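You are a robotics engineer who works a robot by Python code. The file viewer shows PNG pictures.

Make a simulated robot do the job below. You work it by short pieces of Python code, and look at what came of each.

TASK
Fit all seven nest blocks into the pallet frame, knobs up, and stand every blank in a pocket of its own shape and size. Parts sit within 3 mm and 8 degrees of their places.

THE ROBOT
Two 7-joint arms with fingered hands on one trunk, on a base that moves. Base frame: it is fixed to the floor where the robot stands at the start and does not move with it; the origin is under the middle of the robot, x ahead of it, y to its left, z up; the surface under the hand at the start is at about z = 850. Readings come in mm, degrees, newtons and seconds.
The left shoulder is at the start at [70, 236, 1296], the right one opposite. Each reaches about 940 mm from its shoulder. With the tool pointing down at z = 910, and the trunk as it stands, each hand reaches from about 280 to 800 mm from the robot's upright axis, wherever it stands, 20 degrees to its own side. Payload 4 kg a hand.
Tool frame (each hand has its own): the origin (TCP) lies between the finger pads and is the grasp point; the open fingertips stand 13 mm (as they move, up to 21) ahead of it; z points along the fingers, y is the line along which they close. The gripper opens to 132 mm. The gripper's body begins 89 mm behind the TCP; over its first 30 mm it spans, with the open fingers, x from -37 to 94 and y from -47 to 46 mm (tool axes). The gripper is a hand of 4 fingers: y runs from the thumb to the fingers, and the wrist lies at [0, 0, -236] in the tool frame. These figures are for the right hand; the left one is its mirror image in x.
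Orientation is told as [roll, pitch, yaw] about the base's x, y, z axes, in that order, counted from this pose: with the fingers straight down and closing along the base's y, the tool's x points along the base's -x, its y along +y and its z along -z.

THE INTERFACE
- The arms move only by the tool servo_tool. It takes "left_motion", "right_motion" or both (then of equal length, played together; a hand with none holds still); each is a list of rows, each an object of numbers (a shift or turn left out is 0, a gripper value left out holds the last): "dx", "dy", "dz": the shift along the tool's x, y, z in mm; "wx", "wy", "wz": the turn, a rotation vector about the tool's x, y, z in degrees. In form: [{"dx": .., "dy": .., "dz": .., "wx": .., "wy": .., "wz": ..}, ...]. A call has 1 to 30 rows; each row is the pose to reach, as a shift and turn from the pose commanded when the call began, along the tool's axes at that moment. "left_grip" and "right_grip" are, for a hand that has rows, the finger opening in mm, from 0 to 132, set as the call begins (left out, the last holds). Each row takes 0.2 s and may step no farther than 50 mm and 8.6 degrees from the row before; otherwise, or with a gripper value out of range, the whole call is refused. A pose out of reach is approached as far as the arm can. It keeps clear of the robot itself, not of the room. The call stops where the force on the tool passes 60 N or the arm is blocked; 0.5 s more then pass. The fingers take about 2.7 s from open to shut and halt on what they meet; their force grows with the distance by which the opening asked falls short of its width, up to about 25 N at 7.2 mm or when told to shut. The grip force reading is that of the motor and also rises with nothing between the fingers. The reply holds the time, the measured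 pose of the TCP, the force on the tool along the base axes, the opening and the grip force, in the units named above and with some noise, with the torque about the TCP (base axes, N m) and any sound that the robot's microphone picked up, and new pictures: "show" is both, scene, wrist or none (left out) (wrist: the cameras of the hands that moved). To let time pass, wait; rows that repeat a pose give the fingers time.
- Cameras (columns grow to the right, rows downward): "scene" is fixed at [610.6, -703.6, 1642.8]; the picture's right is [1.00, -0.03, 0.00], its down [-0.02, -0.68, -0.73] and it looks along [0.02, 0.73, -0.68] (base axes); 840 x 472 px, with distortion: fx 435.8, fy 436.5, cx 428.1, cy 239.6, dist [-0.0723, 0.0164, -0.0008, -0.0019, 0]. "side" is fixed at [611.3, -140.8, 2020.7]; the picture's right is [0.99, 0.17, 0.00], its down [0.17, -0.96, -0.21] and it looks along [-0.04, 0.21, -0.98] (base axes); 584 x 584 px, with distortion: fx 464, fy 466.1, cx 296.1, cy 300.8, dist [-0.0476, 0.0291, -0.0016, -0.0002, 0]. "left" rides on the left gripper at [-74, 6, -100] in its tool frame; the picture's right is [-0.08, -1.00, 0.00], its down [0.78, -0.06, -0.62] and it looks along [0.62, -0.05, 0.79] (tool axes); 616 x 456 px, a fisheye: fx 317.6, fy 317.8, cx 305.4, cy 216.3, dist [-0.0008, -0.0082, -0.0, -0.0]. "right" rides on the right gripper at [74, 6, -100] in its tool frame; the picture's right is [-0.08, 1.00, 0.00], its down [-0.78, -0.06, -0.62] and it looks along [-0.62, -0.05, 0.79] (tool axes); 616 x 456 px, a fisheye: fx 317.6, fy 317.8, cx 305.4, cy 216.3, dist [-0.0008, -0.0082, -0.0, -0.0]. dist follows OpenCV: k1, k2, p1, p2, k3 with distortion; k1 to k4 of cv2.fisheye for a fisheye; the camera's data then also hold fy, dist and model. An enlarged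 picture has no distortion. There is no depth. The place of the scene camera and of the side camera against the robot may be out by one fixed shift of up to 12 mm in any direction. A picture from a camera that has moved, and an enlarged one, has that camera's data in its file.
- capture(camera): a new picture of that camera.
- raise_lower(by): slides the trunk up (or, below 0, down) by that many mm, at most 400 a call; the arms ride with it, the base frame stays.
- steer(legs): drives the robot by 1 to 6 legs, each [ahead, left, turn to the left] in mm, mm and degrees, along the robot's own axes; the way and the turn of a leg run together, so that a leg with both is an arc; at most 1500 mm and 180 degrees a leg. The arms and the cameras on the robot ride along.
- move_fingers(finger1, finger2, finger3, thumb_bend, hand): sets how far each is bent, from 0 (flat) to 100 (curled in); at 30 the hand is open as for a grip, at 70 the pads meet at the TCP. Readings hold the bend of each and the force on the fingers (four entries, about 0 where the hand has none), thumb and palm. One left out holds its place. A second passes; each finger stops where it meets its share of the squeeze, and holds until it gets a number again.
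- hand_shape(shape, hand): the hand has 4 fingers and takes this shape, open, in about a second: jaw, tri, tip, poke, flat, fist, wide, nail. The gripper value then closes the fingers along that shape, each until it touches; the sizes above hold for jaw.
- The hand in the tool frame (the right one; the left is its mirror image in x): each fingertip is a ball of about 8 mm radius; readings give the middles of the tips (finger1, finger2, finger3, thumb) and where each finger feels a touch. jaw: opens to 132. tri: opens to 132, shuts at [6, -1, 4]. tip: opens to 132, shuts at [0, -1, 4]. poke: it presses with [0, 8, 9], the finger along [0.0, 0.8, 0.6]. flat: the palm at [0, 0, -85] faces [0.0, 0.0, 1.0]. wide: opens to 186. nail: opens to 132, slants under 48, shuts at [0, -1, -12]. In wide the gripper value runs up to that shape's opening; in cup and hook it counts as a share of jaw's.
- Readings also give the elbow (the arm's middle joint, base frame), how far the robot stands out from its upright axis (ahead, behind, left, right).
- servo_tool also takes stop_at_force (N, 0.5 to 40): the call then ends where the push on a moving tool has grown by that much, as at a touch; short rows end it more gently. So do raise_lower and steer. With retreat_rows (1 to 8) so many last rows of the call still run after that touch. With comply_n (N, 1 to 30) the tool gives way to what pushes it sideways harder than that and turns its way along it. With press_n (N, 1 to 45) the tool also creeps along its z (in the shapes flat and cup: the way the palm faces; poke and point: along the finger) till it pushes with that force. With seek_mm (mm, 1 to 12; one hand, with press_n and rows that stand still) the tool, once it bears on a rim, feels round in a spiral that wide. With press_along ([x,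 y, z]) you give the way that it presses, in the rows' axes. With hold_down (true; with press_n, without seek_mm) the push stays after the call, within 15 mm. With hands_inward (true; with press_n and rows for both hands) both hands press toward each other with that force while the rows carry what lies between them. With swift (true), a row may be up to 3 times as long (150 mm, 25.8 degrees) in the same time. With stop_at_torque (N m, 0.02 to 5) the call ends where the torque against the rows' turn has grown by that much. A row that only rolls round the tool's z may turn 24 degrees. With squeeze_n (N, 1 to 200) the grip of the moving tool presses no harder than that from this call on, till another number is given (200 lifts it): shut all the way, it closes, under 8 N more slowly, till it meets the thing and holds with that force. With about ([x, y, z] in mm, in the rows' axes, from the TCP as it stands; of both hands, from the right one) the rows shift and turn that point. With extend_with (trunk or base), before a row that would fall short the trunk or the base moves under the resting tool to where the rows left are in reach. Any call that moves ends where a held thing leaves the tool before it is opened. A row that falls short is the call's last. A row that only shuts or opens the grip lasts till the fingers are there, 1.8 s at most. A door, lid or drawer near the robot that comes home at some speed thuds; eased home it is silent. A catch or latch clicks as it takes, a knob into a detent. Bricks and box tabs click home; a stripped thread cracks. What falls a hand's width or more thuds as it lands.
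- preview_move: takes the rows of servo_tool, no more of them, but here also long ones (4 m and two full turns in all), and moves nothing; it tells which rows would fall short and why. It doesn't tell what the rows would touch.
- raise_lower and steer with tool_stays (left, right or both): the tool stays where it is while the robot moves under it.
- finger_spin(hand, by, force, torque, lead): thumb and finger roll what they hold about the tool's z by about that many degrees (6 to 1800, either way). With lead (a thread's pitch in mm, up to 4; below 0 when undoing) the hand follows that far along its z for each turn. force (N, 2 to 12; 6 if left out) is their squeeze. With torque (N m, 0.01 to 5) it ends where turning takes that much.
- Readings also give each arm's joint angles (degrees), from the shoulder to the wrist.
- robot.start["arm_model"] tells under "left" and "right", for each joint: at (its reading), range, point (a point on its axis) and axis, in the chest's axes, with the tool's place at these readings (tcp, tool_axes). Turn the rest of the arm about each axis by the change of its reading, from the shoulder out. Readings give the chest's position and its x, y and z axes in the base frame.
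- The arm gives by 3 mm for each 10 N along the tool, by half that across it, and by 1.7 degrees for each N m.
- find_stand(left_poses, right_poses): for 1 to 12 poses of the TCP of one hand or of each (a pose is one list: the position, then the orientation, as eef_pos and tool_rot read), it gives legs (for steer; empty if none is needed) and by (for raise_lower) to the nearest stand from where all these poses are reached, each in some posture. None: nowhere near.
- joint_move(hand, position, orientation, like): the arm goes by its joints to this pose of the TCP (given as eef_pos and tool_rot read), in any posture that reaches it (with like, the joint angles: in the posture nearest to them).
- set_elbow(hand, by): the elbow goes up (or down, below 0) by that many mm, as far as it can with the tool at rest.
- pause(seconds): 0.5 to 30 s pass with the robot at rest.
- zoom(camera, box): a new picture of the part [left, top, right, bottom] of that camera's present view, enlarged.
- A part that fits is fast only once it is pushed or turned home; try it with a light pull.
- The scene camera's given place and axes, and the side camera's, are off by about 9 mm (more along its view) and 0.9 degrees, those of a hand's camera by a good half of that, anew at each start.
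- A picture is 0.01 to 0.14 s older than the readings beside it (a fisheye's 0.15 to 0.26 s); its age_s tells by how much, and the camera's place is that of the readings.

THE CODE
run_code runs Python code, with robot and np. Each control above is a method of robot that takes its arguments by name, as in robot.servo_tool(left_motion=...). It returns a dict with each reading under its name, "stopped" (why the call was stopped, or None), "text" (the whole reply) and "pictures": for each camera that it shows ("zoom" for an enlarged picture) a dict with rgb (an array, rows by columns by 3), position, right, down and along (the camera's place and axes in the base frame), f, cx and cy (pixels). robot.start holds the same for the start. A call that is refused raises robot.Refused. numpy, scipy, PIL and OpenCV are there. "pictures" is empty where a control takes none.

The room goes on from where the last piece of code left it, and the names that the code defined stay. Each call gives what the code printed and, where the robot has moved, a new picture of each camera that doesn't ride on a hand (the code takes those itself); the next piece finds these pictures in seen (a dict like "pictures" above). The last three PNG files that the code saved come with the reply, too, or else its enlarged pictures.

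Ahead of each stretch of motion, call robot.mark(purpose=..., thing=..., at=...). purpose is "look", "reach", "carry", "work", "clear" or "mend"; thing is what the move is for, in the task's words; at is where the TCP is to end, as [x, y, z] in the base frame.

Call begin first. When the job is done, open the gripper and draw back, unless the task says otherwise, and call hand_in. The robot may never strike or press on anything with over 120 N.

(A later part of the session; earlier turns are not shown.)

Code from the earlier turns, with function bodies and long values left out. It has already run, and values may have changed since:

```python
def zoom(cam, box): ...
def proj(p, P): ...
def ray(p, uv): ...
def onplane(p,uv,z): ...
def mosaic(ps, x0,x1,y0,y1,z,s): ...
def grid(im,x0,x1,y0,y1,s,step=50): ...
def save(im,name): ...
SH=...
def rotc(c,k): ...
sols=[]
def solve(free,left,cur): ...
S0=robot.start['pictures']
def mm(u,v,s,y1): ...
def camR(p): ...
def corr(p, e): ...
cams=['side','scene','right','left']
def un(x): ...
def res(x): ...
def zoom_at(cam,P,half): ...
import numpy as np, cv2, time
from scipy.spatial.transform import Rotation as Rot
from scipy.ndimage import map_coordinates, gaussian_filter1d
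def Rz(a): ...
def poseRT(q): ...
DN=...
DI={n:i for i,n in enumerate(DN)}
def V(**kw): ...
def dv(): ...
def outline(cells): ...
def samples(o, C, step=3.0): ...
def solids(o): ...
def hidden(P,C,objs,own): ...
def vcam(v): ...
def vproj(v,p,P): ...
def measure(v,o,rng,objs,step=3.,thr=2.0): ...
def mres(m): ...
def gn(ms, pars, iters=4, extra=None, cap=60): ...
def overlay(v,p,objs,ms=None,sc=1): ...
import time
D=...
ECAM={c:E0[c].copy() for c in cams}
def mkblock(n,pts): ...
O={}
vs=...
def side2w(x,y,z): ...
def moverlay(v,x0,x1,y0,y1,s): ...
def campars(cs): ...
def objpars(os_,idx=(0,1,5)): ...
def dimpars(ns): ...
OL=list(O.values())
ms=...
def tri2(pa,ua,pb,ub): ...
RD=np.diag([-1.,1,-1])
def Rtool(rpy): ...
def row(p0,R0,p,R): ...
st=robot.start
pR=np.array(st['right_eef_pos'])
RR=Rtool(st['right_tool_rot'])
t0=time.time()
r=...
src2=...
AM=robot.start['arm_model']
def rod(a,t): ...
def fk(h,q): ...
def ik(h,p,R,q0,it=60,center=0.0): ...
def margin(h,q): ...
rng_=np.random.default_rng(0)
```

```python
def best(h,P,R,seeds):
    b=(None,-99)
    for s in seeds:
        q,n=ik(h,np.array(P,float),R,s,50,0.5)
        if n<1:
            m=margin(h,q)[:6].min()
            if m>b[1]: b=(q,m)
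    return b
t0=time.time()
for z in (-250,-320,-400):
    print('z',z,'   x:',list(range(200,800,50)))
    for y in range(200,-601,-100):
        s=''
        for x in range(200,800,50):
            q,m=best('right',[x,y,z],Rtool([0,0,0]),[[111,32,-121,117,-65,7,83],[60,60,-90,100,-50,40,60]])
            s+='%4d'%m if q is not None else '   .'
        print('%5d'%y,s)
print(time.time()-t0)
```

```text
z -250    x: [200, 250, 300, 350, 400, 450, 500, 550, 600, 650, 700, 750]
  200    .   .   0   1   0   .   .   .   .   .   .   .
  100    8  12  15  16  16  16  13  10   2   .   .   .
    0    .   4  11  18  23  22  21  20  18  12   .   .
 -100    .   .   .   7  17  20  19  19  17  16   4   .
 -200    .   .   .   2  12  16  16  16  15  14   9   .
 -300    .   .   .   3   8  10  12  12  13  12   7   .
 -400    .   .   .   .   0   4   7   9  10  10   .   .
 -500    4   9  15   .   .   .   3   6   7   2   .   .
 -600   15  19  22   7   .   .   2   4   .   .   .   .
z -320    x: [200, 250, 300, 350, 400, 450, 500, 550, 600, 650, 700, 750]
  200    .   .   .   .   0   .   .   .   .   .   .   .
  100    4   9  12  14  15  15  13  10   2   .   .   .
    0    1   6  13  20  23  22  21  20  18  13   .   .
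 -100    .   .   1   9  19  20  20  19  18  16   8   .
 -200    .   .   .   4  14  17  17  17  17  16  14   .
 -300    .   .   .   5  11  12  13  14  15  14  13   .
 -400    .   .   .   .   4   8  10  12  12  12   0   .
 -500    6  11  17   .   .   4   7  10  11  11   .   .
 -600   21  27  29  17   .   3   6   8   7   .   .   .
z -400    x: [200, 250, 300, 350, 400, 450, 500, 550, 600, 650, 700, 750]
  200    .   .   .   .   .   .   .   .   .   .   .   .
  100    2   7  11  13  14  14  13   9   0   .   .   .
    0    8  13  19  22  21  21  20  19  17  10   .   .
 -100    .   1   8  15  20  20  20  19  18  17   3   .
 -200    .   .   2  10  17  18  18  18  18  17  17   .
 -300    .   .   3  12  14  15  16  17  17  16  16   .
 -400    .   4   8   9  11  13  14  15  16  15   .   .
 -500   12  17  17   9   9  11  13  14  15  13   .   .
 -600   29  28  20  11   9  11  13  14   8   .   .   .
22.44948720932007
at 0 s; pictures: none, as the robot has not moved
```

```python
robot.mark(purpose='reach',thing='white nest block',at=[470,-309,885])
r=robot.hand_shape(shape='tip',hand='right'); print(r['text'])
robot.mark(purpose='reach',thing='red nest block',at=[428,496,885])
r=robot.hand_shape(shape='tip',hand='left'); print(r['text']); LAST=r
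a=robot.capture(camera='right')['pictures']['right']; b=robot.capture(camera='left')['pictures']['left']
save(np.hstack([a['rgb'],b['rgb']]),'m1.png')
save(zoom('scene',[200,20,400,300])['rgb'],'m2.png')
```

```text
t: 0.9
left_eef_pos: [423.8, 236.4, 1182.9]
left_tool_rot: [0.0, 0.1, 0.0]
left_ft_force: [0.3, 0.8, -0.1]
left_moment: [0.02, 0.02, 0.01]
left_grip_width: 132.0
left_grip_force: 0.0
left_shape: jaw
left_bend: [30.0, 30.0, 30.0, 30.0]
left_finger forces: [0.1, 0.0, 0.0, 0.0, 0.0, 0.0]
left_fingertips: [[-23.6, 73.4, 5.0], [-0.6, 74.3, 5.0], [22.4, 74.2, 4.7], [0.6, -77.1, 4.3]]
left_joint angles: [-17.9, 145.8, 34.9, 124.9, -56.5, 42.5, -104.9]
left_elbow: [186.3, 412.1, 1569.3]
right_eef_pos: [449.3, -182.3, 1175.3]
right_tool_rot: [0.0, 0.1, 0.0]
right_ft_force: [-0.7, 0.2, -0.3]
right_moment: [0.02, 0.0, -0.03]
right_grip_width: 132.0
right_grip_force: 0.1
right_shape: tip
right_bend: [3.0, 30.0, 3.0, 27.0]
right_finger forces: [0.1, 0.0, 0.0, 0.1, 0.1, 0.0]
right_fingertips: [[23.0, 101.6, -11.4], [0.3, 75.0, 4.4], [-22.9, 101.5, -10.5], [0.3, -75.9, 4.0]]
right_joint angles: [-33.3, 146.6, 53.1, 118.7, -67.2, 39.1, 77.9]
right_elbow: [251.1, -407.4, 1537.2]
trunk travel left (down, up): [-775.0, 165.0]
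robot x, y, heading: [-3.1, 0.5, -0.1]
stands out: [525.0, 288.0, 497.0, 486.0]
chest position: [3.8, 0.9, 1295.9]
chest axes: [[1.0, 0.0, -0.0028], [0.0, 1.0, -0.0001], [0.0028, 0.0001, 1.0]]
t: 1.8
left_eef_pos: [423.9, 236.4, 1182.9]
left_tool_rot: [0.0, 0.1, 0.0]
left_ft_force: [0.0, 0.2, 0.0]
left_moment: [0.02, 0.02, 0.0]
left_grip_width: 132.1
left_grip_force: 0.0
left_shape: tip
left_bend: [4.0, 30.0, 4.0, 25.0]
left_finger forces: [0.0, 0.1, 0.1, 0.0, 0.0, 0.1]
left_fingertips: [[-22.9, 100.0, -9.4], [-0.6, 74.3, 5.0], [23.3, 98.9, -9.6], [0.3, -75.7, 3.4]]
left_joint angles: [-17.9, 145.8, 34.9, 124.9, -56.5, 42.5, -104.9]
left_elbow: [186.3, 412.1, 1569.3]
right_eef_pos: [449.4, -182.3, 1175.3]
right_tool_rot: [0.0, 0.1, 0.0]
right_ft_force: [-0.2, 0.0, -0.2]
right_moment: [-0.02, 0.04, -0.01]
right_grip_width: 131.9
right_grip_force: 0.1
right_shape: tip
right_bend: [2.0, 30.0, 2.0, 30.0]
right_finger forces: [0.1, 0.1, 0.1, 0.0, 0.1, 0.1]
right_fingertips: [[22.9, 101.8, -12.4], [0.3, 75.0, 4.4], [-23.1, 101.9, -12.4], [0.3, -75.9, 4.0]]
right_joint angles: [-33.3, 146.6, 53.1, 118.7, -67.2, 39.1, 77.9]
right_elbow: [251.1, -407.4, 1537.2]
trunk travel left (down, up): [-775.0, 165.0]
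robot x, y, heading: [-3.1, 0.5, -0.1]
stands out: [525.0, 288.0, 497.0, 486.0]
chest position: [3.8, 0.9, 1295.9]
chest axes: [[1.0, 0.0, -0.0028], [0.0, 1.0, -0.0002], [0.0028, 0.0002, 1.0]]
at 2 s; pictures: scene, side, m1.png, m2.png
```

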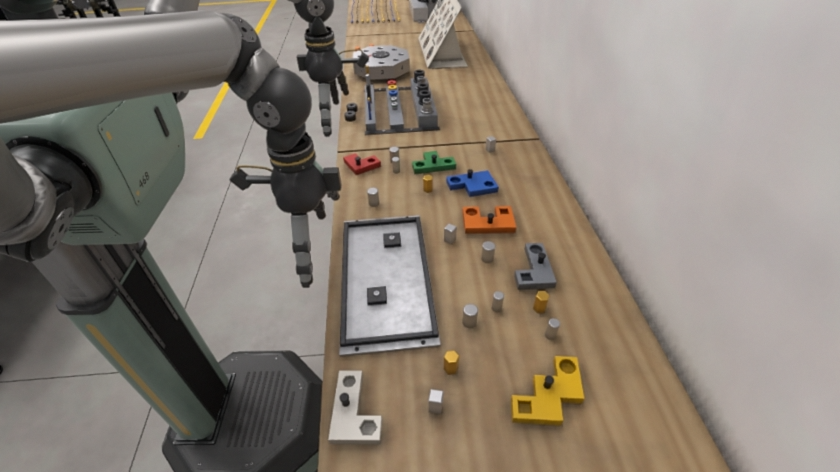

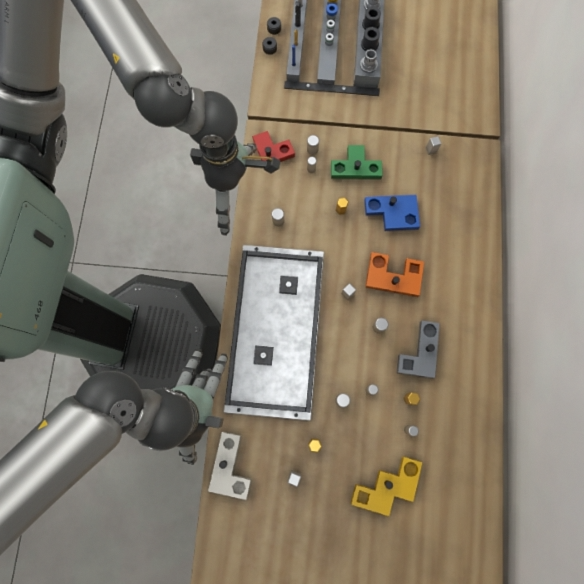

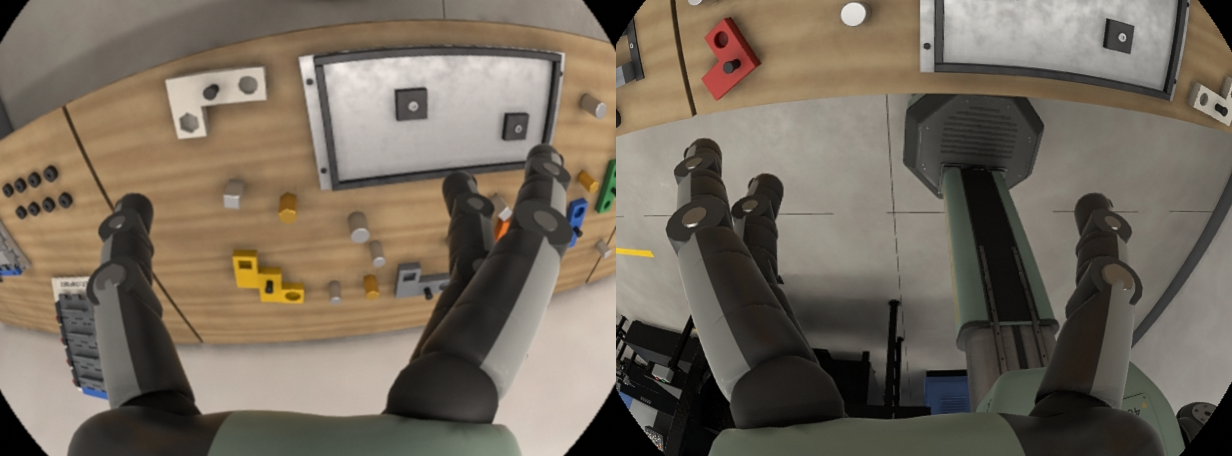

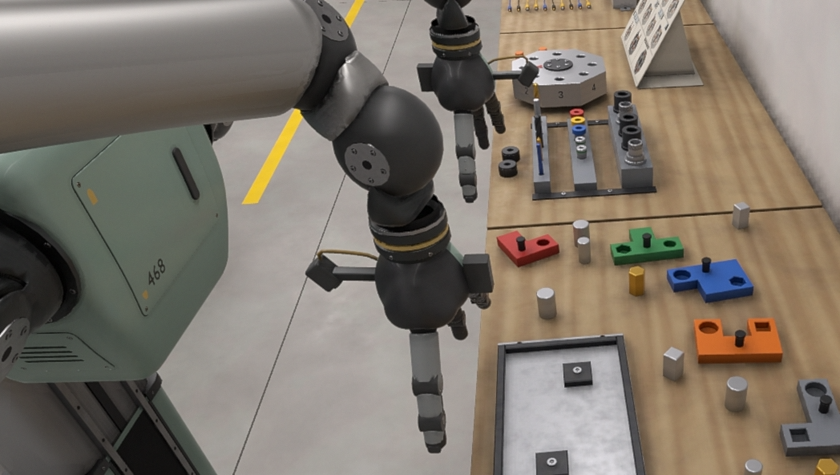

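```python
SOL=sols[0]
def cellw(i,j):
    R,T=poseRT(O['frame']['q']); return T+R@np.array([(i-1.5)*D['c'],(j-3.5)*D['c'],D['hp']])
def target(n):
    o,k=SOL[n]; return cellw(*o),O['frame']['q'][5]+90*k
PK={}
for n,(o,k) in SOL.items():
    for c,pk in SH[n]['pk'].items():
        r=rotc(c,k); PK[n+'_'+pk]=dict(block=n,cell=c,kind=pk,ij=(o[0]+r[0],o[1]+r[1]))
for n in SOL: print(n,target(n))
for n,p in PK.items(): print(n,p['ij'],cellw(*p['ij'])[:2])
SEED={'right':[111,32,-121,117,-65,7,83],'left':[111,32,-121,117,-65,7,-100]}
def tochest(P,R,base):
    Rb=Rz(base[2]); return Rb.T@(np.array(P,float)-[base[0]+7,base[1],base[3]]),Rb.T@R
B0=(-3.1,0.5,0,1296)
for h,P,yaw in [('right',[470,-309,990],43),('left',[428,496,990],-14),('left',[428,496,990],166)]:
    p,R=tochest(P,Rtool([0,0,yaw]),B0); q,m=best(h,p,R,[SEED[h]]); print(h,yaw,q,m)
    q0=np.array(LAST[h+'_joint angles'])
    for s in np.linspace(0,1,9):
        f=fk(h,q0+(q-q0)*s); print('   ',f[0].round(0)+[0,0,1296],f[1][:,2].round(2),f[2][3].round(0))
```

```text
white (array([472.02, -91.91, 853.56]), np.float64(4.778050489976189))
gray (array([610.01, -80.38, 853.56]), np.float64(4.778050489976189))
orange (array([560.17, -38.23, 853.56]), np.float64(94.7780504899762))
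yellow (array([506.48,  49.92, 853.56]), np.float64(184.77805048997618))
green (array([598.48,  57.61, 853.56]), np.float64(94.7780504899762))
blue (array([452.8 , 138.07, 853.56]), np.float64(94.7780504899762))
red (array([586.94, 195.6 , 853.56]), np.float64(184.77805048997618))
white_rs (0, 2) [468.17 -45.92]
white_hex (1, 0) [ 521.86 -134.07]
gray_rl (3, 2) [606.17 -34.38]
gray_sq (2, 0) [ 567.86 -130.22]
orange_rl (1, 1) [518.02 -88.07]
orange_sq (1, 3) [510.33   3.93]
yellow_rl (0, 3) [464.33   0.08]
yellow_sq (2, 5) [548.63  99.77]
green_hex (3, 3) [602.32  11.62]
green_rs (3, 5) [594.63 103.61]
blue_rl (0, 5) [456.64  92.08]
blue_hex (1, 7) [494.95 187.92]
red_rs (2, 7) [540.95 191.76]
right 43 [ 117.9    53.98 -126.19  114.86  -71.67    9.27   14.22] 12.331294863618666
    [ 442. -184. 1179.] [ 0. -0. -1.] [ 248. -406.  244.]
    [ 460. -325. 1211.] [ 0.14  0.   -0.99] [ 156. -470.  243.]
    [ 437. -424. 1199.] [ 0.23  0.08 -0.97] [  82. -523.  197.]
    [ 417. -457. 1144.] [ 0.26  0.22 -0.94] [  45. -561.  125.]
    [ 418. -426. 1078.] [ 0.24  0.37 -0.9 ] [  56. -581.   50.]
    [ 432. -358. 1028.] [ 0.16  0.47 -0.87] [ 105. -582.   -2.]
    [ 442. -292.  998.] [ 0.05  0.45 -0.89] [ 173. -567.  -13.]
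    [ 450. -268.  983.] [-0.02  0.29 -0.96] [ 237. -539.   20.]
    [ 466. -309.  990.] [-0.  0. -1.] [ 273. -502.   90.]
left -14 [ 124.1    78.79 -128.53  104.59  -83.79    4.89 -170.1 ] 0.20940162702963505
    [ 418.  236. 1186.] [ 0. -0. -1.] [181. 416. 276.]
    [ 433.  361. 1223.] [ 0.18 -0.01 -0.98] [ 97. 464. 262.]
    [ 412.  460. 1220.] [ 0.28 -0.04 -0.96] [ 30. 507. 216.]
    [ 388.  515. 1175.] [ 0.33 -0.11 -0.94] [ -7. 541. 151.]
    [ 379.  525. 1110.] [ 0.32 -0.2  -0.93] [ -9. 565.  84.]
    [ 387.  503. 1048.] [ 0.26 -0.28 -0.92] [ 18. 579.  30.]
    [ 402.  474. 1004.] [ 0.17 -0.29 -0.94] [ 64. 584.   2.]
    [415. 465. 983.] [ 0.07 -0.2  -0.98] [114. 581.   5.]
    [424. 495. 990.] [-0. -0. -1.] [153. 571.  36.]
left 166 [ 124.11   78.82 -128.52  104.62  -83.81    4.87    9.91] 0.19050209125227013
    [ 418.  236. 1186.] [ 0. -0. -1.] [181. 416. 276.]
    [ 433.  361. 1223.] [ 0.18 -0.01 -0.98] [ 97. 464. 262.]
    [ 412.  460. 1220.] [ 0.28 -0.04 -0.96] [ 30. 507. 216.]
    [ 388.  515. 1175.] [ 0.33 -0.11 -0.94] [ -7. 541. 151.]
    [ 379.  525. 1110.] [ 0.32 -0.2  -0.93] [-10. 565.  84.]
    [ 387.  503. 1048.] [ 0.26 -0.28 -0.92] [ 18. 579.  30.]
    [ 402.  474. 1004.] [ 0.17 -0.29 -0.94] [ 64. 584.   2.]
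    [415. 465. 983.] [ 0.07 -0.2  -0.98] [114. 581.   5.]
    [424. 496. 990.] [ 0.  0. -1.] [153. 571.  36.]
at 2 s; pictures: none, as the robot has not moved
```

```python
def reachmap(N=6_000_000):
    m=AM['right']; ax=m['axis']/np.linalg.norm(m['axis'],axis=1)[:,None]; lo,hi=m['range'].T
    Gd=np.full((41,61,12),-1.)
    for it in range(N//300000):
        n=300000; q=np.stack([rng_.uniform(40,170,n),rng_.uniform(-23,110,n),rng_.uniform(-147,-40,n),rng_.uniform(2,144,n)],1)
        R=np.tile(np.eye(3),(n,1,1)); T=np.zeros((n,3))
        def app(i,dq):
            nonlocal R,T
            Ri=Rot.from_rotvec(ax[i]*dq[:,None]).as_matrix(); p=m['point'][i]
            T=np.einsum('nij,nj->ni',R,p-Ri@p)+T; R=R@Ri
        for i in range(4): app(i,np.radians(q[:,i]-m['at'][i]))
        d=-R[:,2,:]  # down in link4 frame
        a5,a6=ax[4],ax[5]; z0=m['tool_axes'][2]
        u=d-np.outer(d@a5,a5); u/=np.linalg.norm(u,axis=1)[:,None]
        bestm=None
        a6n=np.cross(np.tile(a5,(n,1)),u)
        out=[]
        for s in(1,-1):
            b=s*a6n; t5=np.arctan2(np.cross(a6,b)@a5,b@a6)
            z1=Rot.from_rotvec(a5*t5[:,None]).apply(z0); t6=np.arctan2((np.cross(z1,d)*b).sum(1),(z1*d).sum(1)); out.append((t5,t6))
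        w=lambda a:(a+180)%360-180
        mg=[np.minimum(84-np.abs(w(np.degrees(t5)+m['at'][4])),115-np.abs(w(np.degrees(t6)+m['at'][5]))) for t5,t6 in out]
        k=mg[0]>mg[1]; t5=np.where(k,out[0][0],out[1][0]); t6=np.where(k,out[0][1],out[1][1])
        app(4,t5); app(5,t6); P=R@m['tcp']+T
        M=np.minimum(np.maximum(*mg),np.minimum(q-lo[:4],hi[:4]-q).min(1)); M=np.minimum(M,(q[:,3]-25)*0.6)
        ix=np.round((P-[0,-800,-560])/[20,20,30]).astype(int); ok=(ix>=0).all(1)&(ix<Gd.shape).all(1)&(M>0)
        np.maximum.at(Gd,tuple(ix[ok].T),M[ok])
    return Gd
t0=time.time(); GD=reachmap(12_000_000); print(time.time()-t0)
def marg(h,P,base):
    P=np.atleast_2d(P); p=(P-[base[0]+7,base[1],base[3]])@Rz(base[2])
    if h=='left': p=p*[1,-1,1]
    v=map_coordinates(GD,((p-[0,-800,-560])/[20,20,30]).T,order=1,cval=-1)
    return np.minimum(v,(p[:,0]-200)*0.25)
def m2(h,xy,base): return marg(h,[[xy[0],xy[1],885],[xy[0],xy[1],960]],base).min()
TB={n:(O[n]['q'][:2],target(n)[0][:2]) for n in SOL}
def bestarm(n,base): return max((min(m2(h,TB[n][0],base),m2(h,TB[n][1],base)),h) for h in('left','right'))
import itertools
stands=[(x,y,hd,z) for x in range(0,301,20) for y in range(-100,261,30) for hd in (0,) for z in (1246,1296,1346)]
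tab=np.array([[bestarm(n,b)[0] for n in SOL] for b in stands]); print(list(SOL))
i=tab.min(1).argmax(); print('one',stands[i],tab[i])
for z in (1246,1296,1346):
    I=[i for i,s in enumerate(stands) if s[3]==z]; t=tab[I]
    pair=np.maximum(t[:,None],t[None]).min(2); i,j=np.unravel_index(pair.argmax(),pair.shape); print('two',stands[I[i]],t[i],stands[I[j]],t[j])
print('start',[bestarm(n,B0) for n in SOL])
```

```text
33.69484734535217
['white', 'gray', 'orange', 'yellow', 'green', 'blue', 'red']
one (220, 20, 0, 1346) [-0.33 -0.27 19.64 19.41 15.97 -0.51  0.14]
two (120, 20, 0, 1246) [ 6.43 -1.   15.94  1.76 11.8   5.26  5.68] (200, -100, 0, 1246) [-0.96  7.16 15.04  7.55  5.98 -1.   -1.  ]
two (100, -10, 0, 1296) [11.43 -1.    8.69 -1.   15.15  9.75  9.08] (220, -70, 0, 1296) [-1.   10.3  17.45  9.54  9.93 -1.   -1.  ]
two (100, 50, 0, 1346) [16.05 -1.    3.81 -1.   19.82 12.17 11.41] (240, -40, 0, 1346) [-1.   10.75 21.54 12.36 14.72 -1.   -4.86]
start [(np.float64(17.475024142912424), 'right'), (np.float64(-1.0), 'right'), (np.float64(-1.0), 'right'), (np.float64(-1.0), 'right'), (np.float64(2.994683524718367), 'left'), (np.float64(-1.0), 'right'), (np.float64(8.814840792897467), 'left')]
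at 2 s; pictures: none, as the robot has not moved
```

```python
BL=[n for n,o in O.items() if o['kind'] in('rs','rl','sq','hex')]
pts={**{n:O[n]['q'][:2] for n in list(SOL)+BL},**{'T'+n:target(n)[0][:2] for n in SOL},**{n:cellw(*p['ij'])[:2] for n,p in PK.items()}}
pn=list(pts); PP=np.array([pts[n] for n in pn]); pi={n:i for i,n in enumerate(pn)}
def allm(base): return np.array([np.minimum(marg(h,np.c_[PP,np.full(len(PP),885)],base),marg(h,np.c_[PP,np.full(len(PP),965)],base)) for h in('left','right')])
for z in (1296,1336,1376):
  for hds in ((0,),(-20,-10,0,10,20)):
    stands=[(x,y,hd,z) for x in range(60,301,20) for y in range(-100,261,30) for hd in hds]
    M=np.array([allm(b) for b in stands])
    f=lambda a,b: np.minimum(M[:,:,pi[a]],M[:,:,pi[b]]).max(1).astype(np.float32)
    two=lambda v: np.maximum(v[:,None],v[None])
    sc=np.min([two(f(n,'T'+n)) for n in SOL],0)
    for k in('rs','rl','sq','hex'):
        bs=[n for n in BL if O[n]['kind']==k]; ps=[n for n in PK if PK[n]['kind']==k]; T_={(b,p):two(f(b,p)) for b in bs for p in ps}
        sc=np.minimum(sc,np.max([np.min([T_[b,p] for b,p in zip(bs,pp)],0) for pp in itertools.permutations(ps)],0))
    i,j=np.unravel_index(sc.argmax(),sc.shape); print(z,stands[i],stands[j],sc.max())
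for b in [(100,50,0,1336),(250,140,0,1336)]:
    m=allm(b); print(b,{n:(int(m[0,i]),int(m[1,i])) for i,n in enumerate(pn)})
```

```text
1296 (100, -10, 0, 1296) (260, 20, 0, 1296) 8.5083
1296 (180, -10, 20, 1296) (180, 80, -20, 1296) 10.559943
1336 (100, 110, 0, 1336) (260, 50, 0, 1336) 9.870509
1336 (120, 20, 0, 1336) (260, 110, -10, 1336) 10.787249
1376 (100, 80, 0, 1376) (260, 80, 0, 1376) 9.7823305
1376 (160, 260, -10, 1376) (240, -40, 20, 1376) 12.179246
(100, 50, 0, 1336) {'white': (-1, 14), 'gray': (-1, -1), 'orange': (4, -1), 'yellow': (-1, -1), 'green': (18, -1), 'blue': (12, -1), 'red': (9, -1), 'rl1': (13, -1), 'rs1': (15, -1), 'rl2': (15, -1), 'hex1': (19, -1), 'sq1': (-1, -1), 'sq2': (22, 3), 'rl3': (2, -1), 'rs2': (-1, 10), 'rl4': (-1, 21), 'hex2': (-1, -1), 'rs3': (-1, -1), 'hex3': (-1, 20), 'sq3': (-1, 19), 'Twhite': (10, 15), 'Tgray': (9, 23), 'Torange': (17, 24), 'Tyellow': (25, 25), 'Tgreen': (25, 24), 'Tblue': (16, 16), 'Tred': (22, 8), 'white_rs': (15, 18), 'white_hex': (4, 21), 'gray_rl': (16, 23), 'gray_sq': (3, 21), 'orange_rl': (11, 22), 'orange_sq': (22, 24), 'yellow_rl': (21, 21), 'yellow_sq': (24, 21), 'green_hex': (22, 24), 'green_rs': (24, 20), 'blue_rl': (21, 21), 'blue_hex': (19, 11), 'red_rs': (22, 10)}
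(250, 140, 0, 1336) {'white': (-1, 3), 'gray': (-1, 15), 'orange': (23, 16), 'yellow': (-1, 18), 'green': (16, -1), 'blue': (20, -1), 'red': (-7, -7), 'rl1': (8, -1), 'rs1': (5, -1), 'rl2': (-1, 0), 'hex1': (17, -1), 'sq1': (18, -1), 'sq2': (25, 25), 'rl3': (17, 24), 'rs2': (0, 21), 'rl4': (-1, 20), 'hex2': (-1, 20), 'rs3': (-1, 19), 'hex3': (-1, 16), 'sq3': (-1, 11), 'Twhite': (-1, -1), 'Tgray': (-1, 11), 'Torange': (4, 3), 'Tyellow': (11, 2), 'Tgreen': (17, 16), 'Tblue': (-1, -1), 'Tred': (16, 19), 'white_rs': (-1, -1), 'white_hex': (-1, 0), 'gray_rl': (5, 11), 'gray_sq': (-1, 4), 'orange_rl': (0, -1), 'orange_sq': (6, 0), 'yellow_rl': (1, -1), 'yellow_sq': (19, 13), 'green_hex': (11, 13), 'green_rs': (22, 20), 'blue_rl': (0, 0), 'blue_hex': (5, 9), 'red_rs': (10, 17)}
at 2 s; pictures: none, as the robot has not moved
```

```python
LOG=[]
def keep(r):
    global LAST
    LAST=r; LOG.append({k:v for k,v in r.items() if k!='pictures'}); return r
def brief(r,h):
    print('t',r['t'],'stopped',r['stopped'],'| pos',r[h+'_eef_pos'],'rot',r[h+'_tool_rot'],'F',r[h+'_ft_force'],'M',r[h+'_moment'],'w',r[h+'_grip_width'],'gf',r[h+'_grip_force'],'\n   tips',r[h+'_fingertips'][1],r[h+'_fingertips'][3],'ff',r[h+'_finger forces'],'q',r[h+'_joint angles'])
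    extra=[l for l in r['text'].split('\n') if not l.startswith(('left_','right_','t:','trunk travel','robot x','stands out','chest '))]
    if extra: print('   ',extra)
def basenow():
    x,y,hd=LAST['robot x, y, heading']; return (x,y,hd,LAST['chest position'][2])
robot.mark(purpose='reach',thing='white nest block',at=[470,-309,975])
keep(robot.raise_lower(by=45))
r=keep(robot.steer(legs=[[108,45,0]])); print(r['stopped'],r['robot x, y, heading'],r['chest position'],r['right_eef_pos'])
P=[470,-309,975]; yaw=43
p,R=tochest(P,Rtool([0,0,yaw]),basenow()); q,m=best('right',p,R,[SEED['right']]); print(q,m)
r=keep(robot.joint_move(hand='right',position=P,orientation=[0,0,yaw],like=[float(a) for a in q])); brief(r,'right'); print(r['chest position'])
save(robot.capture(camera='right')['pictures']['right']['rgb'],'m1.png')
```

```text
None [107.5, 40.4, 0.1] [110.9, 47.7, 1339.8] [557.1, -135.1, 1220.5]
[ 106.98   74.41 -121.02  131.2   -76.06   -6.     11.92] 7.943395631522506
t 11.1 stopped None | pos [469.8, -307.2, 975.8] rot [0.0, -0.1, 42.8] F [-0.4, 0.5, -0.3] M [-0.01, -0.03, -0.05] w 131.9 gf 0.1 
   tips [0.3, 75.0, 4.4] [0.3, -75.9, 4.0] ff [0.0, 0.1, 0.1, 0.0, 0.0, 0.1] q [105.0, 75.5, -118.0, 130.5, -77.2, -6.0, 10.7]
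[109.7, 45.5, 1341.0]
at 11 s; pictures: scene, side, m1.png
```

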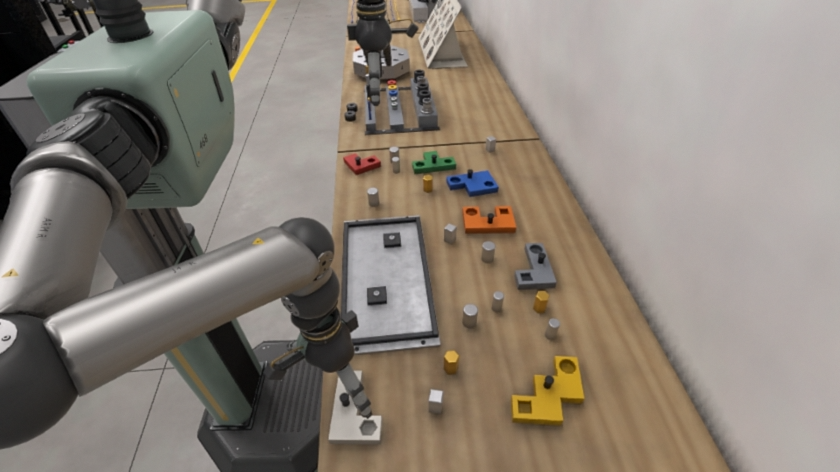

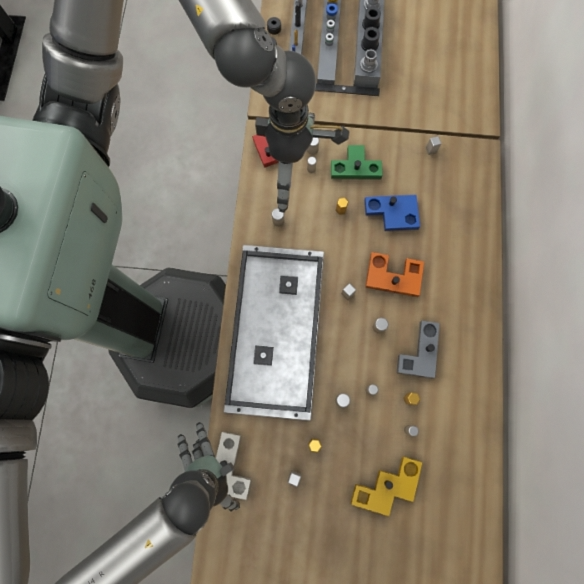

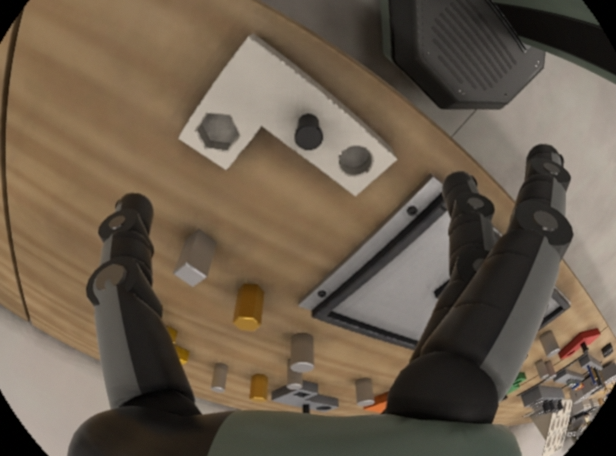

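```python
src3=r'''
def tpose(h,r=None):
    r=r or LAST; return np.array(r[h+'_eef_pos'],float),Rtool(r[h+'_tool_rot'])
def fingermask(h,r):
    p,R=tpose(h,r); caps=[]
    for i,t in enumerate(r[h+'_fingertips']):
        t=np.array(t,float); s=-1 if i==3 else 1; root=np.array([t[0],s*33.,-92.]); d=t-root; L=np.linalg.norm(d); nrm=np.array([0,d[2],-d[1]])/L*s
        k1=root+d*0.5+nrm*9; k2=root+d*0.78+nrm*6
        for a,b,rad in((root,k1,19),(k1,k2,16),(k2,t,11.5)):
            for u in np.linspace(0,1,7): caps.append((p+R@(a+(b-a)*u),rad))
    for y in np.linspace(-35,35,5): caps.append((p+R@np.array([0,y,-115.]),33))
    cen=np.array([c for c,_ in caps]); rad=np.array([c for _,c in caps])
    def mask(P,C):
        d=P-C; L=np.linalg.norm(d,axis=1); d=d/L[:,None]; t=np.clip(d@(cen-C).T,0,L[:,None]+3)
        return (np.linalg.norm(C+d[:,None]*t[...,None]-cen,axis=2)<rad).any(1)
    return mask
def handview(h,focus=()):
    p=robot.capture(camera=h)['pictures'][h]; pics=[p]; H,W=p['rgb'].shape[:2]
    boxes=[[l,t,l+190,t+190] for t in(0,150) for l in(60,213,366)]
    for P,half in focus:
        u,v=proj(p,P); u=np.clip(u,half,W-half); v=np.clip(v,half,H-half); boxes.append([u-half,v-half,u+half,v+half])
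    for b in boxes:
        try: pics.append(zoom(h,b))
        except robot.Refused as e: print('zoom refused',e)
    # the same frame for all
    pics=[q for q in pics if np.abs(q['position']-p['position']).max()<0.25]
    return dict(cam=h,pics=pics,e=np.zeros(6),mask=fingermask(h,LAST),r={k:v for k,v in LAST.items() if k!='pictures'})
def viewpars(v,sp=0.5,sr=0.1): return [([v['e']],i,0,(sp,sr)[i//3],lambda m,v=v:m['v'] is v) for i in range(6)]
def near(v,objs,dmax=520):
    C=vcam(v)[1]; return [o for o in objs if np.linalg.norm(o['q'][:3]-C)<dmax]
def meas(v,objs,rng,allo=None):
    return [m for o in objs for m in [measure(v,o,rng,allo or OL,step=2.5)] if m and len(m['w'])>=8]
def rep(ms): print([(m['o']['name'],len(m['w']),round(float(np.median(np.abs(mres(m)))),2)) for m in ms])
'''
exec(src3); open('lib3.py','w').write(src3)
MS0=ms
v1=handview('right',[(O['white']['q'][:3],110)]); print(len(v1['pics']))
for rng in(4,2,1):
    m1=meas(v1,near(v1,OL),rng); gn(m1,viewpars(v1,3,0.5),4)
print(v1['e']); rep(m1)
im=overlay(v1,v1['pics'][0],OL,sc=2)
# show the finger mask
p=v1['pics'][0]; uu,vv=np.meshgrid(np.arange(4,616,8),np.arange(4,456,8)); uv=np.stack([uu,vv],-1).reshape(-1,2).astype(float)
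mk=v1['mask'](p['position']+300*ray(p,uv),p['position'])
for u in uv[mk]: cv2.circle(im,(int(u[0]*2),int(u[1]*2)),1,(0,255,0),-1)
save(im,'m1.png'); save(overlay(v1,v1['pics'][-1],OL,sc=2),'m2.png')
```

```text
8
[-0.1  -4.86 -0.24  0.09  0.64  0.36]
[('white', 201, 0.33), ('frame', 234, 0.2), ('rl4', 70, 0.35), ('hex3', 89, 0.16), ('sq3', 54, 0.25)]
at 11 s; pictures: m1.png, m2.png
```

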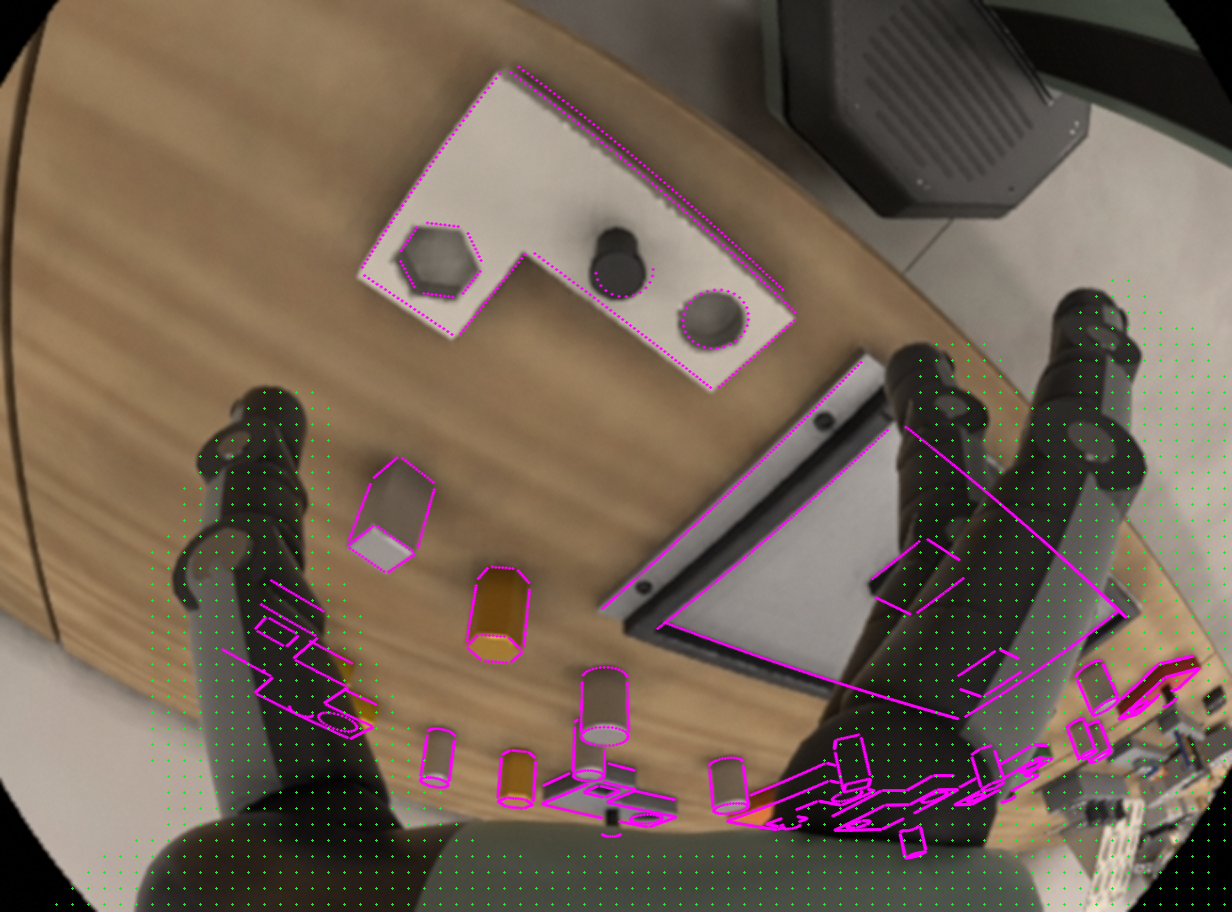

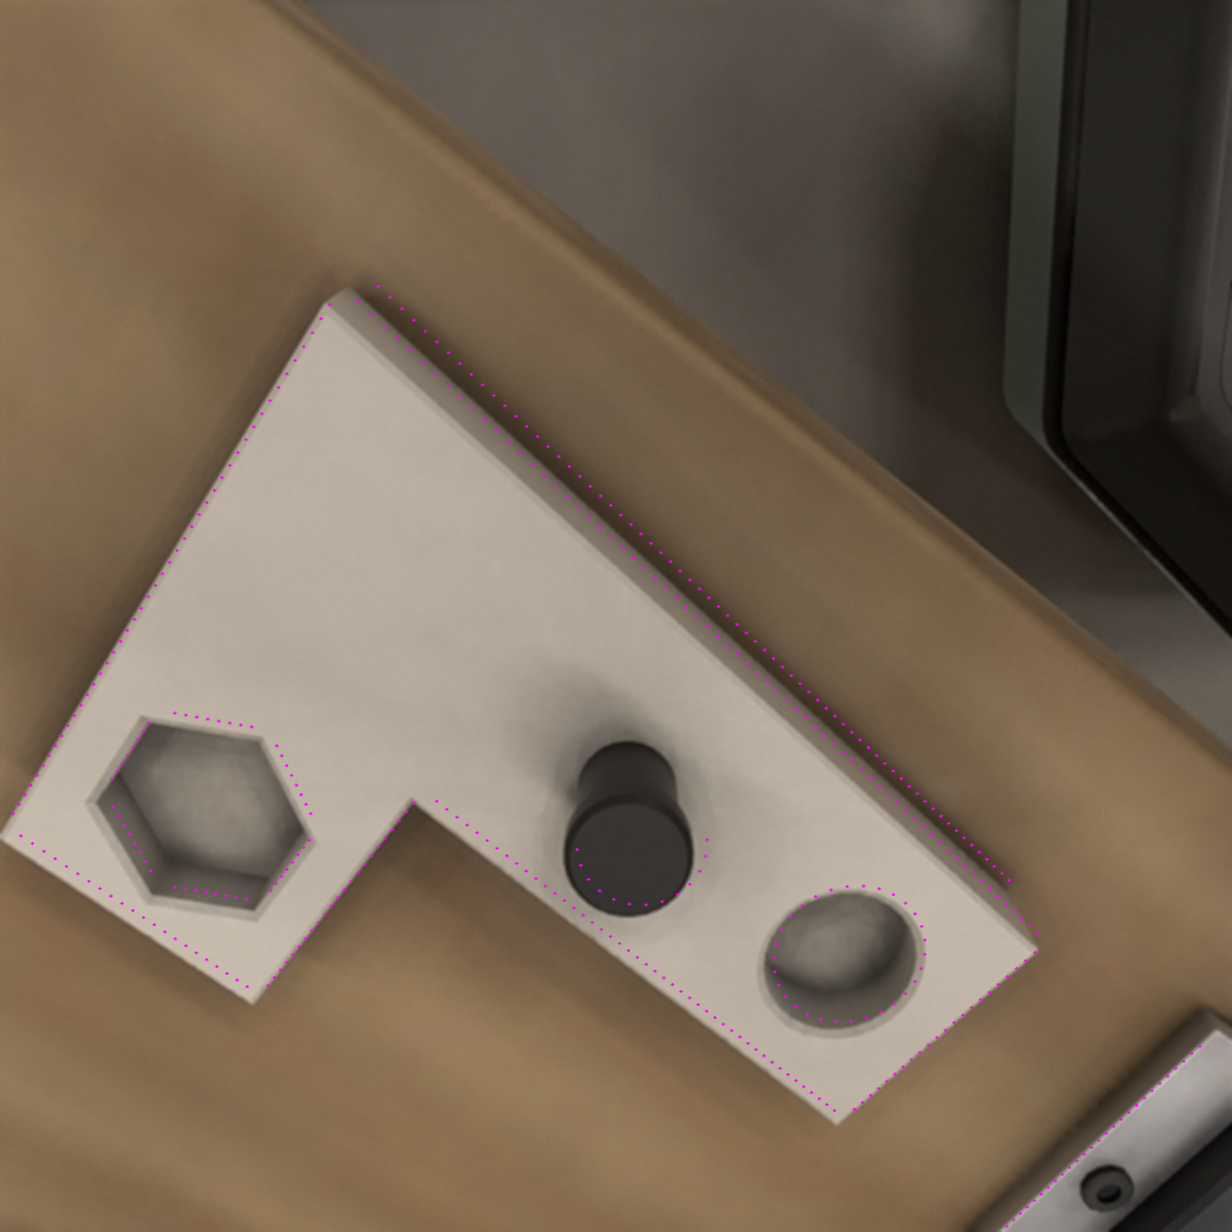

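```python
def sub(m,tags):
    k=np.isin(m['tag'],tags); return {**m,**{a:m[a][k] for a in('A','n','w','tag','M','off')}}
SIL=['top','fr','knob','btop','bsil','plate']
def coarse(ms,f=0.3):
    out=[sub(m,SIL) for m in ms]; out=[m for m in out if len(m['w'])>=5]
    for m in out: m['w']=m['w']*f
    return out
def align(v,objs,rngs=(7,4,2),sp=4,sr=0.3,allo=None):
    for rng in rngs: gn(coarse(meas(v,objs,rng,allo),1/rng),viewpars(v,sp,sr),4)
    m=meas(v,objs,1.0,allo); gn(m,viewpars(v,sp,sr),3); return m
v1['e'][:]=0
m1=align(v1,near(v1,OL)); print(v1['e']); rep(m1)
save(overlay(v1,v1['pics'][0],OL,sc=2),'m1.png'); save(overlay(v1,v1['pics'][-1],OL,sc=2),'m2.png')
# fingertip readings drawn into the picture with the present mount estimate
def tipsover(v,p,sc=1):
    h=v['cam']; P,R=tpose(h,v['r']); q=corr(p,ECAM[h]); im=cv2.resize(np.ascontiguousarray(p['rgb']),None,fx=sc,fy=sc)
    im=(255*(im/255.)**0.6).astype(np.uint8)
    for t in v['r'][h+'_fingertips']:
        c=P+R@np.array(t); d=c-q['position']; d/=np.linalg.norm(d); a=np.cross(d,[0,0,1.]); a/=np.linalg.norm(a); b=np.cross(d,a)
        for an in np.linspace(0,2*np.pi,36): 
            u=(proj(q,c+8*(a*np.cos(an)+b*np.sin(an)))+0.5)*sc-0.5
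            if abs(u).max()<5000: cv2.circle(im,(int(u[0]),int(u[1])),1,(0,255,0),-1)
    return im
save(tipsover(v1,v1['pics'][0],2),'m3.png')
```

```text
[-4.09 -3.83 -0.85  0.01  0.24  0.02]
[('white', 315, 0.07), ('frame', 233, 0.1), ('rl4', 70, 0.36), ('hex3', 90, 0.15), ('sq3', 82, 0.14)]
at 11 s; pictures: m1.png, m2.png, m3.png
```

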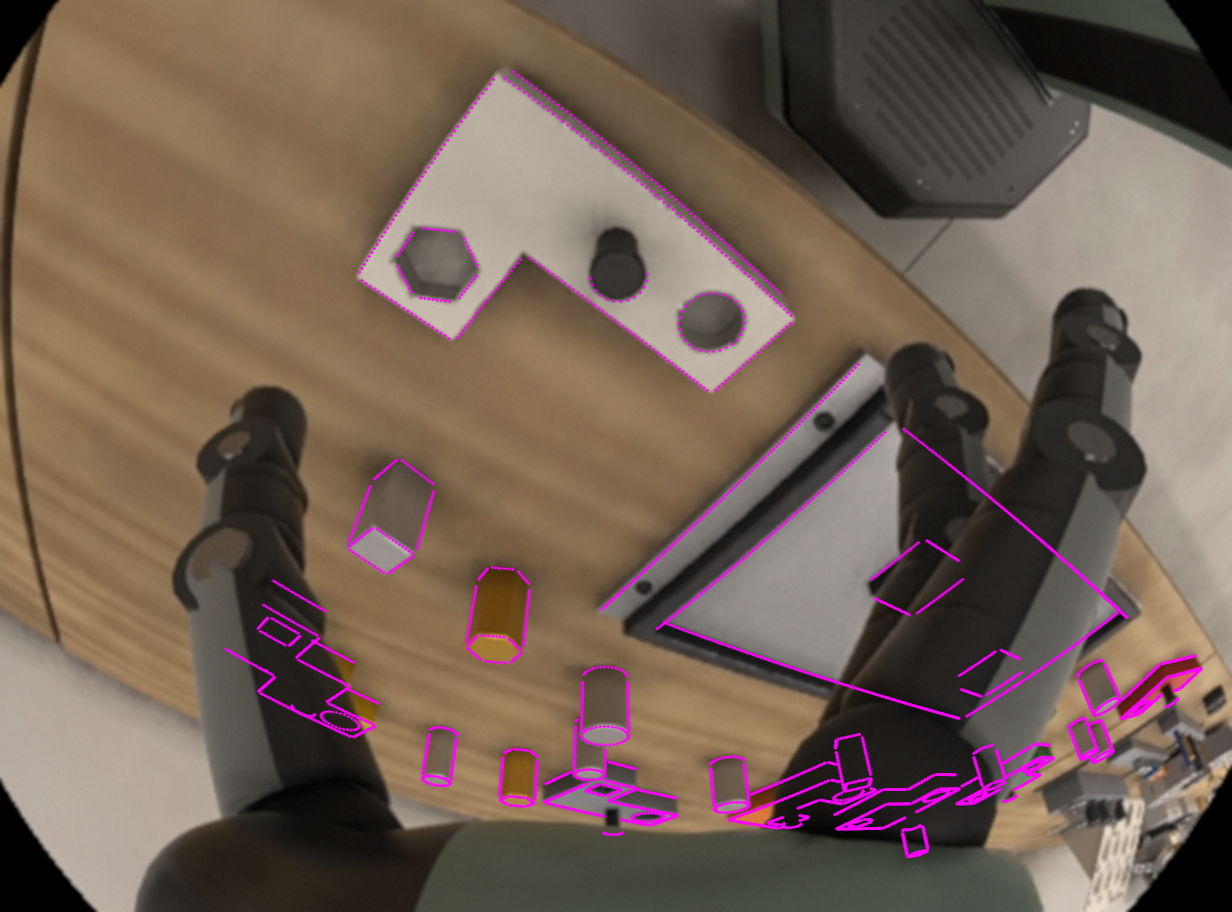

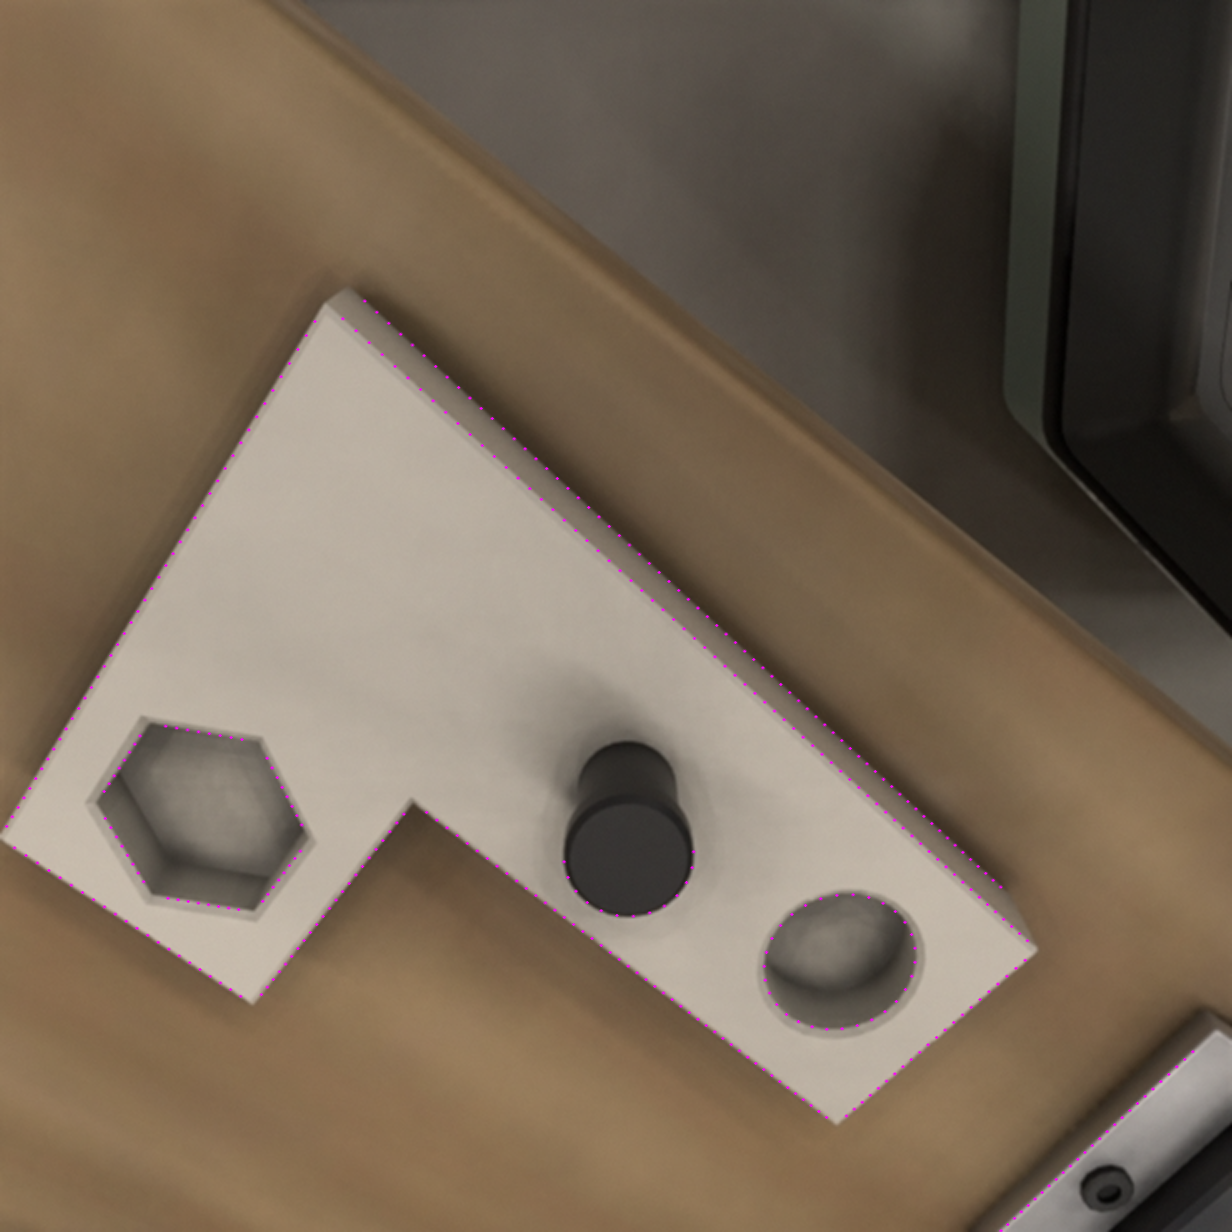

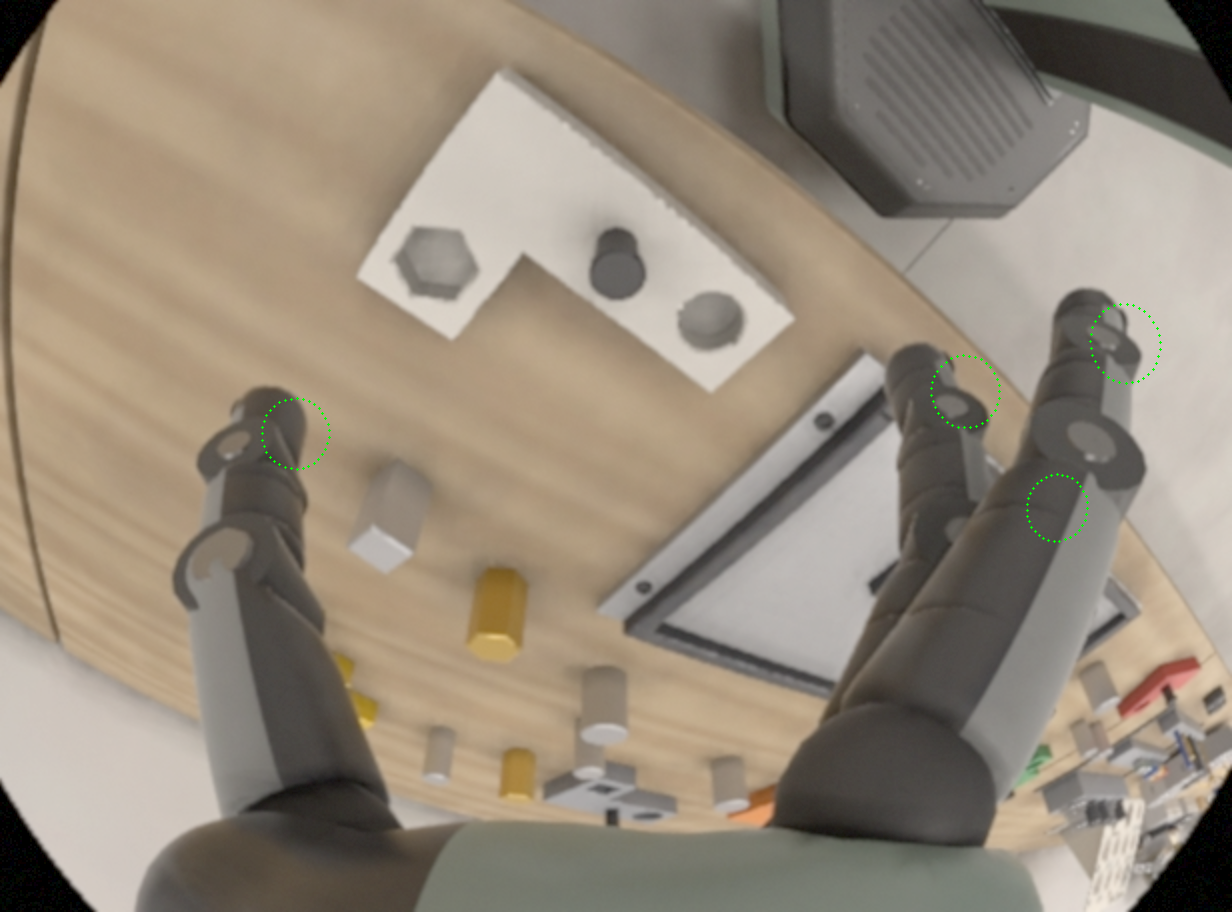

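```python
for h in('right','left'):
    p=robot.capture(camera=h)['pictures'][h]; P,R=tpose(h); print(h,R.T@(p['position']-P),R.T@p['along'],R.T@p['right'],LAST[h+'_fingertips'])
TZ={}
for h,cs in (('right',[(134,212),(460,190),(545,162)]),('left',[(476,212),(150,192),(85,157)])):
    TZ[h]=[zoom(h,[u-38,v-38,u+38,v+38]) for u,v in cs]
    save(np.hstack([(255*(p['rgb']/255.)**0.6).astype(np.uint8) for p in TZ[h]]),'t_%s.png'%h)
```

```text
right [ 74.7    3.92 -99.93] [-0.61 -0.05  0.79] [-0.08  1.    0.  ] [[22.9, 101.8, -12.4], [0.3, 75.0, 4.4], [-23.1, 101.9, -12.4], [0.3, -75.9, 4.0]]
left [ -73.83    3.6  -100.74] [ 0.62 -0.05  0.79] [-0.08 -1.    0.  ] [[-22.4, 102.2, -11.9], [-0.6, 74.3, 5.0], [22.4, 101.6, -11.6], [0.0, -75.6, 4.4]]
at 11 s; pictures: t_right.png, t_left.png
```

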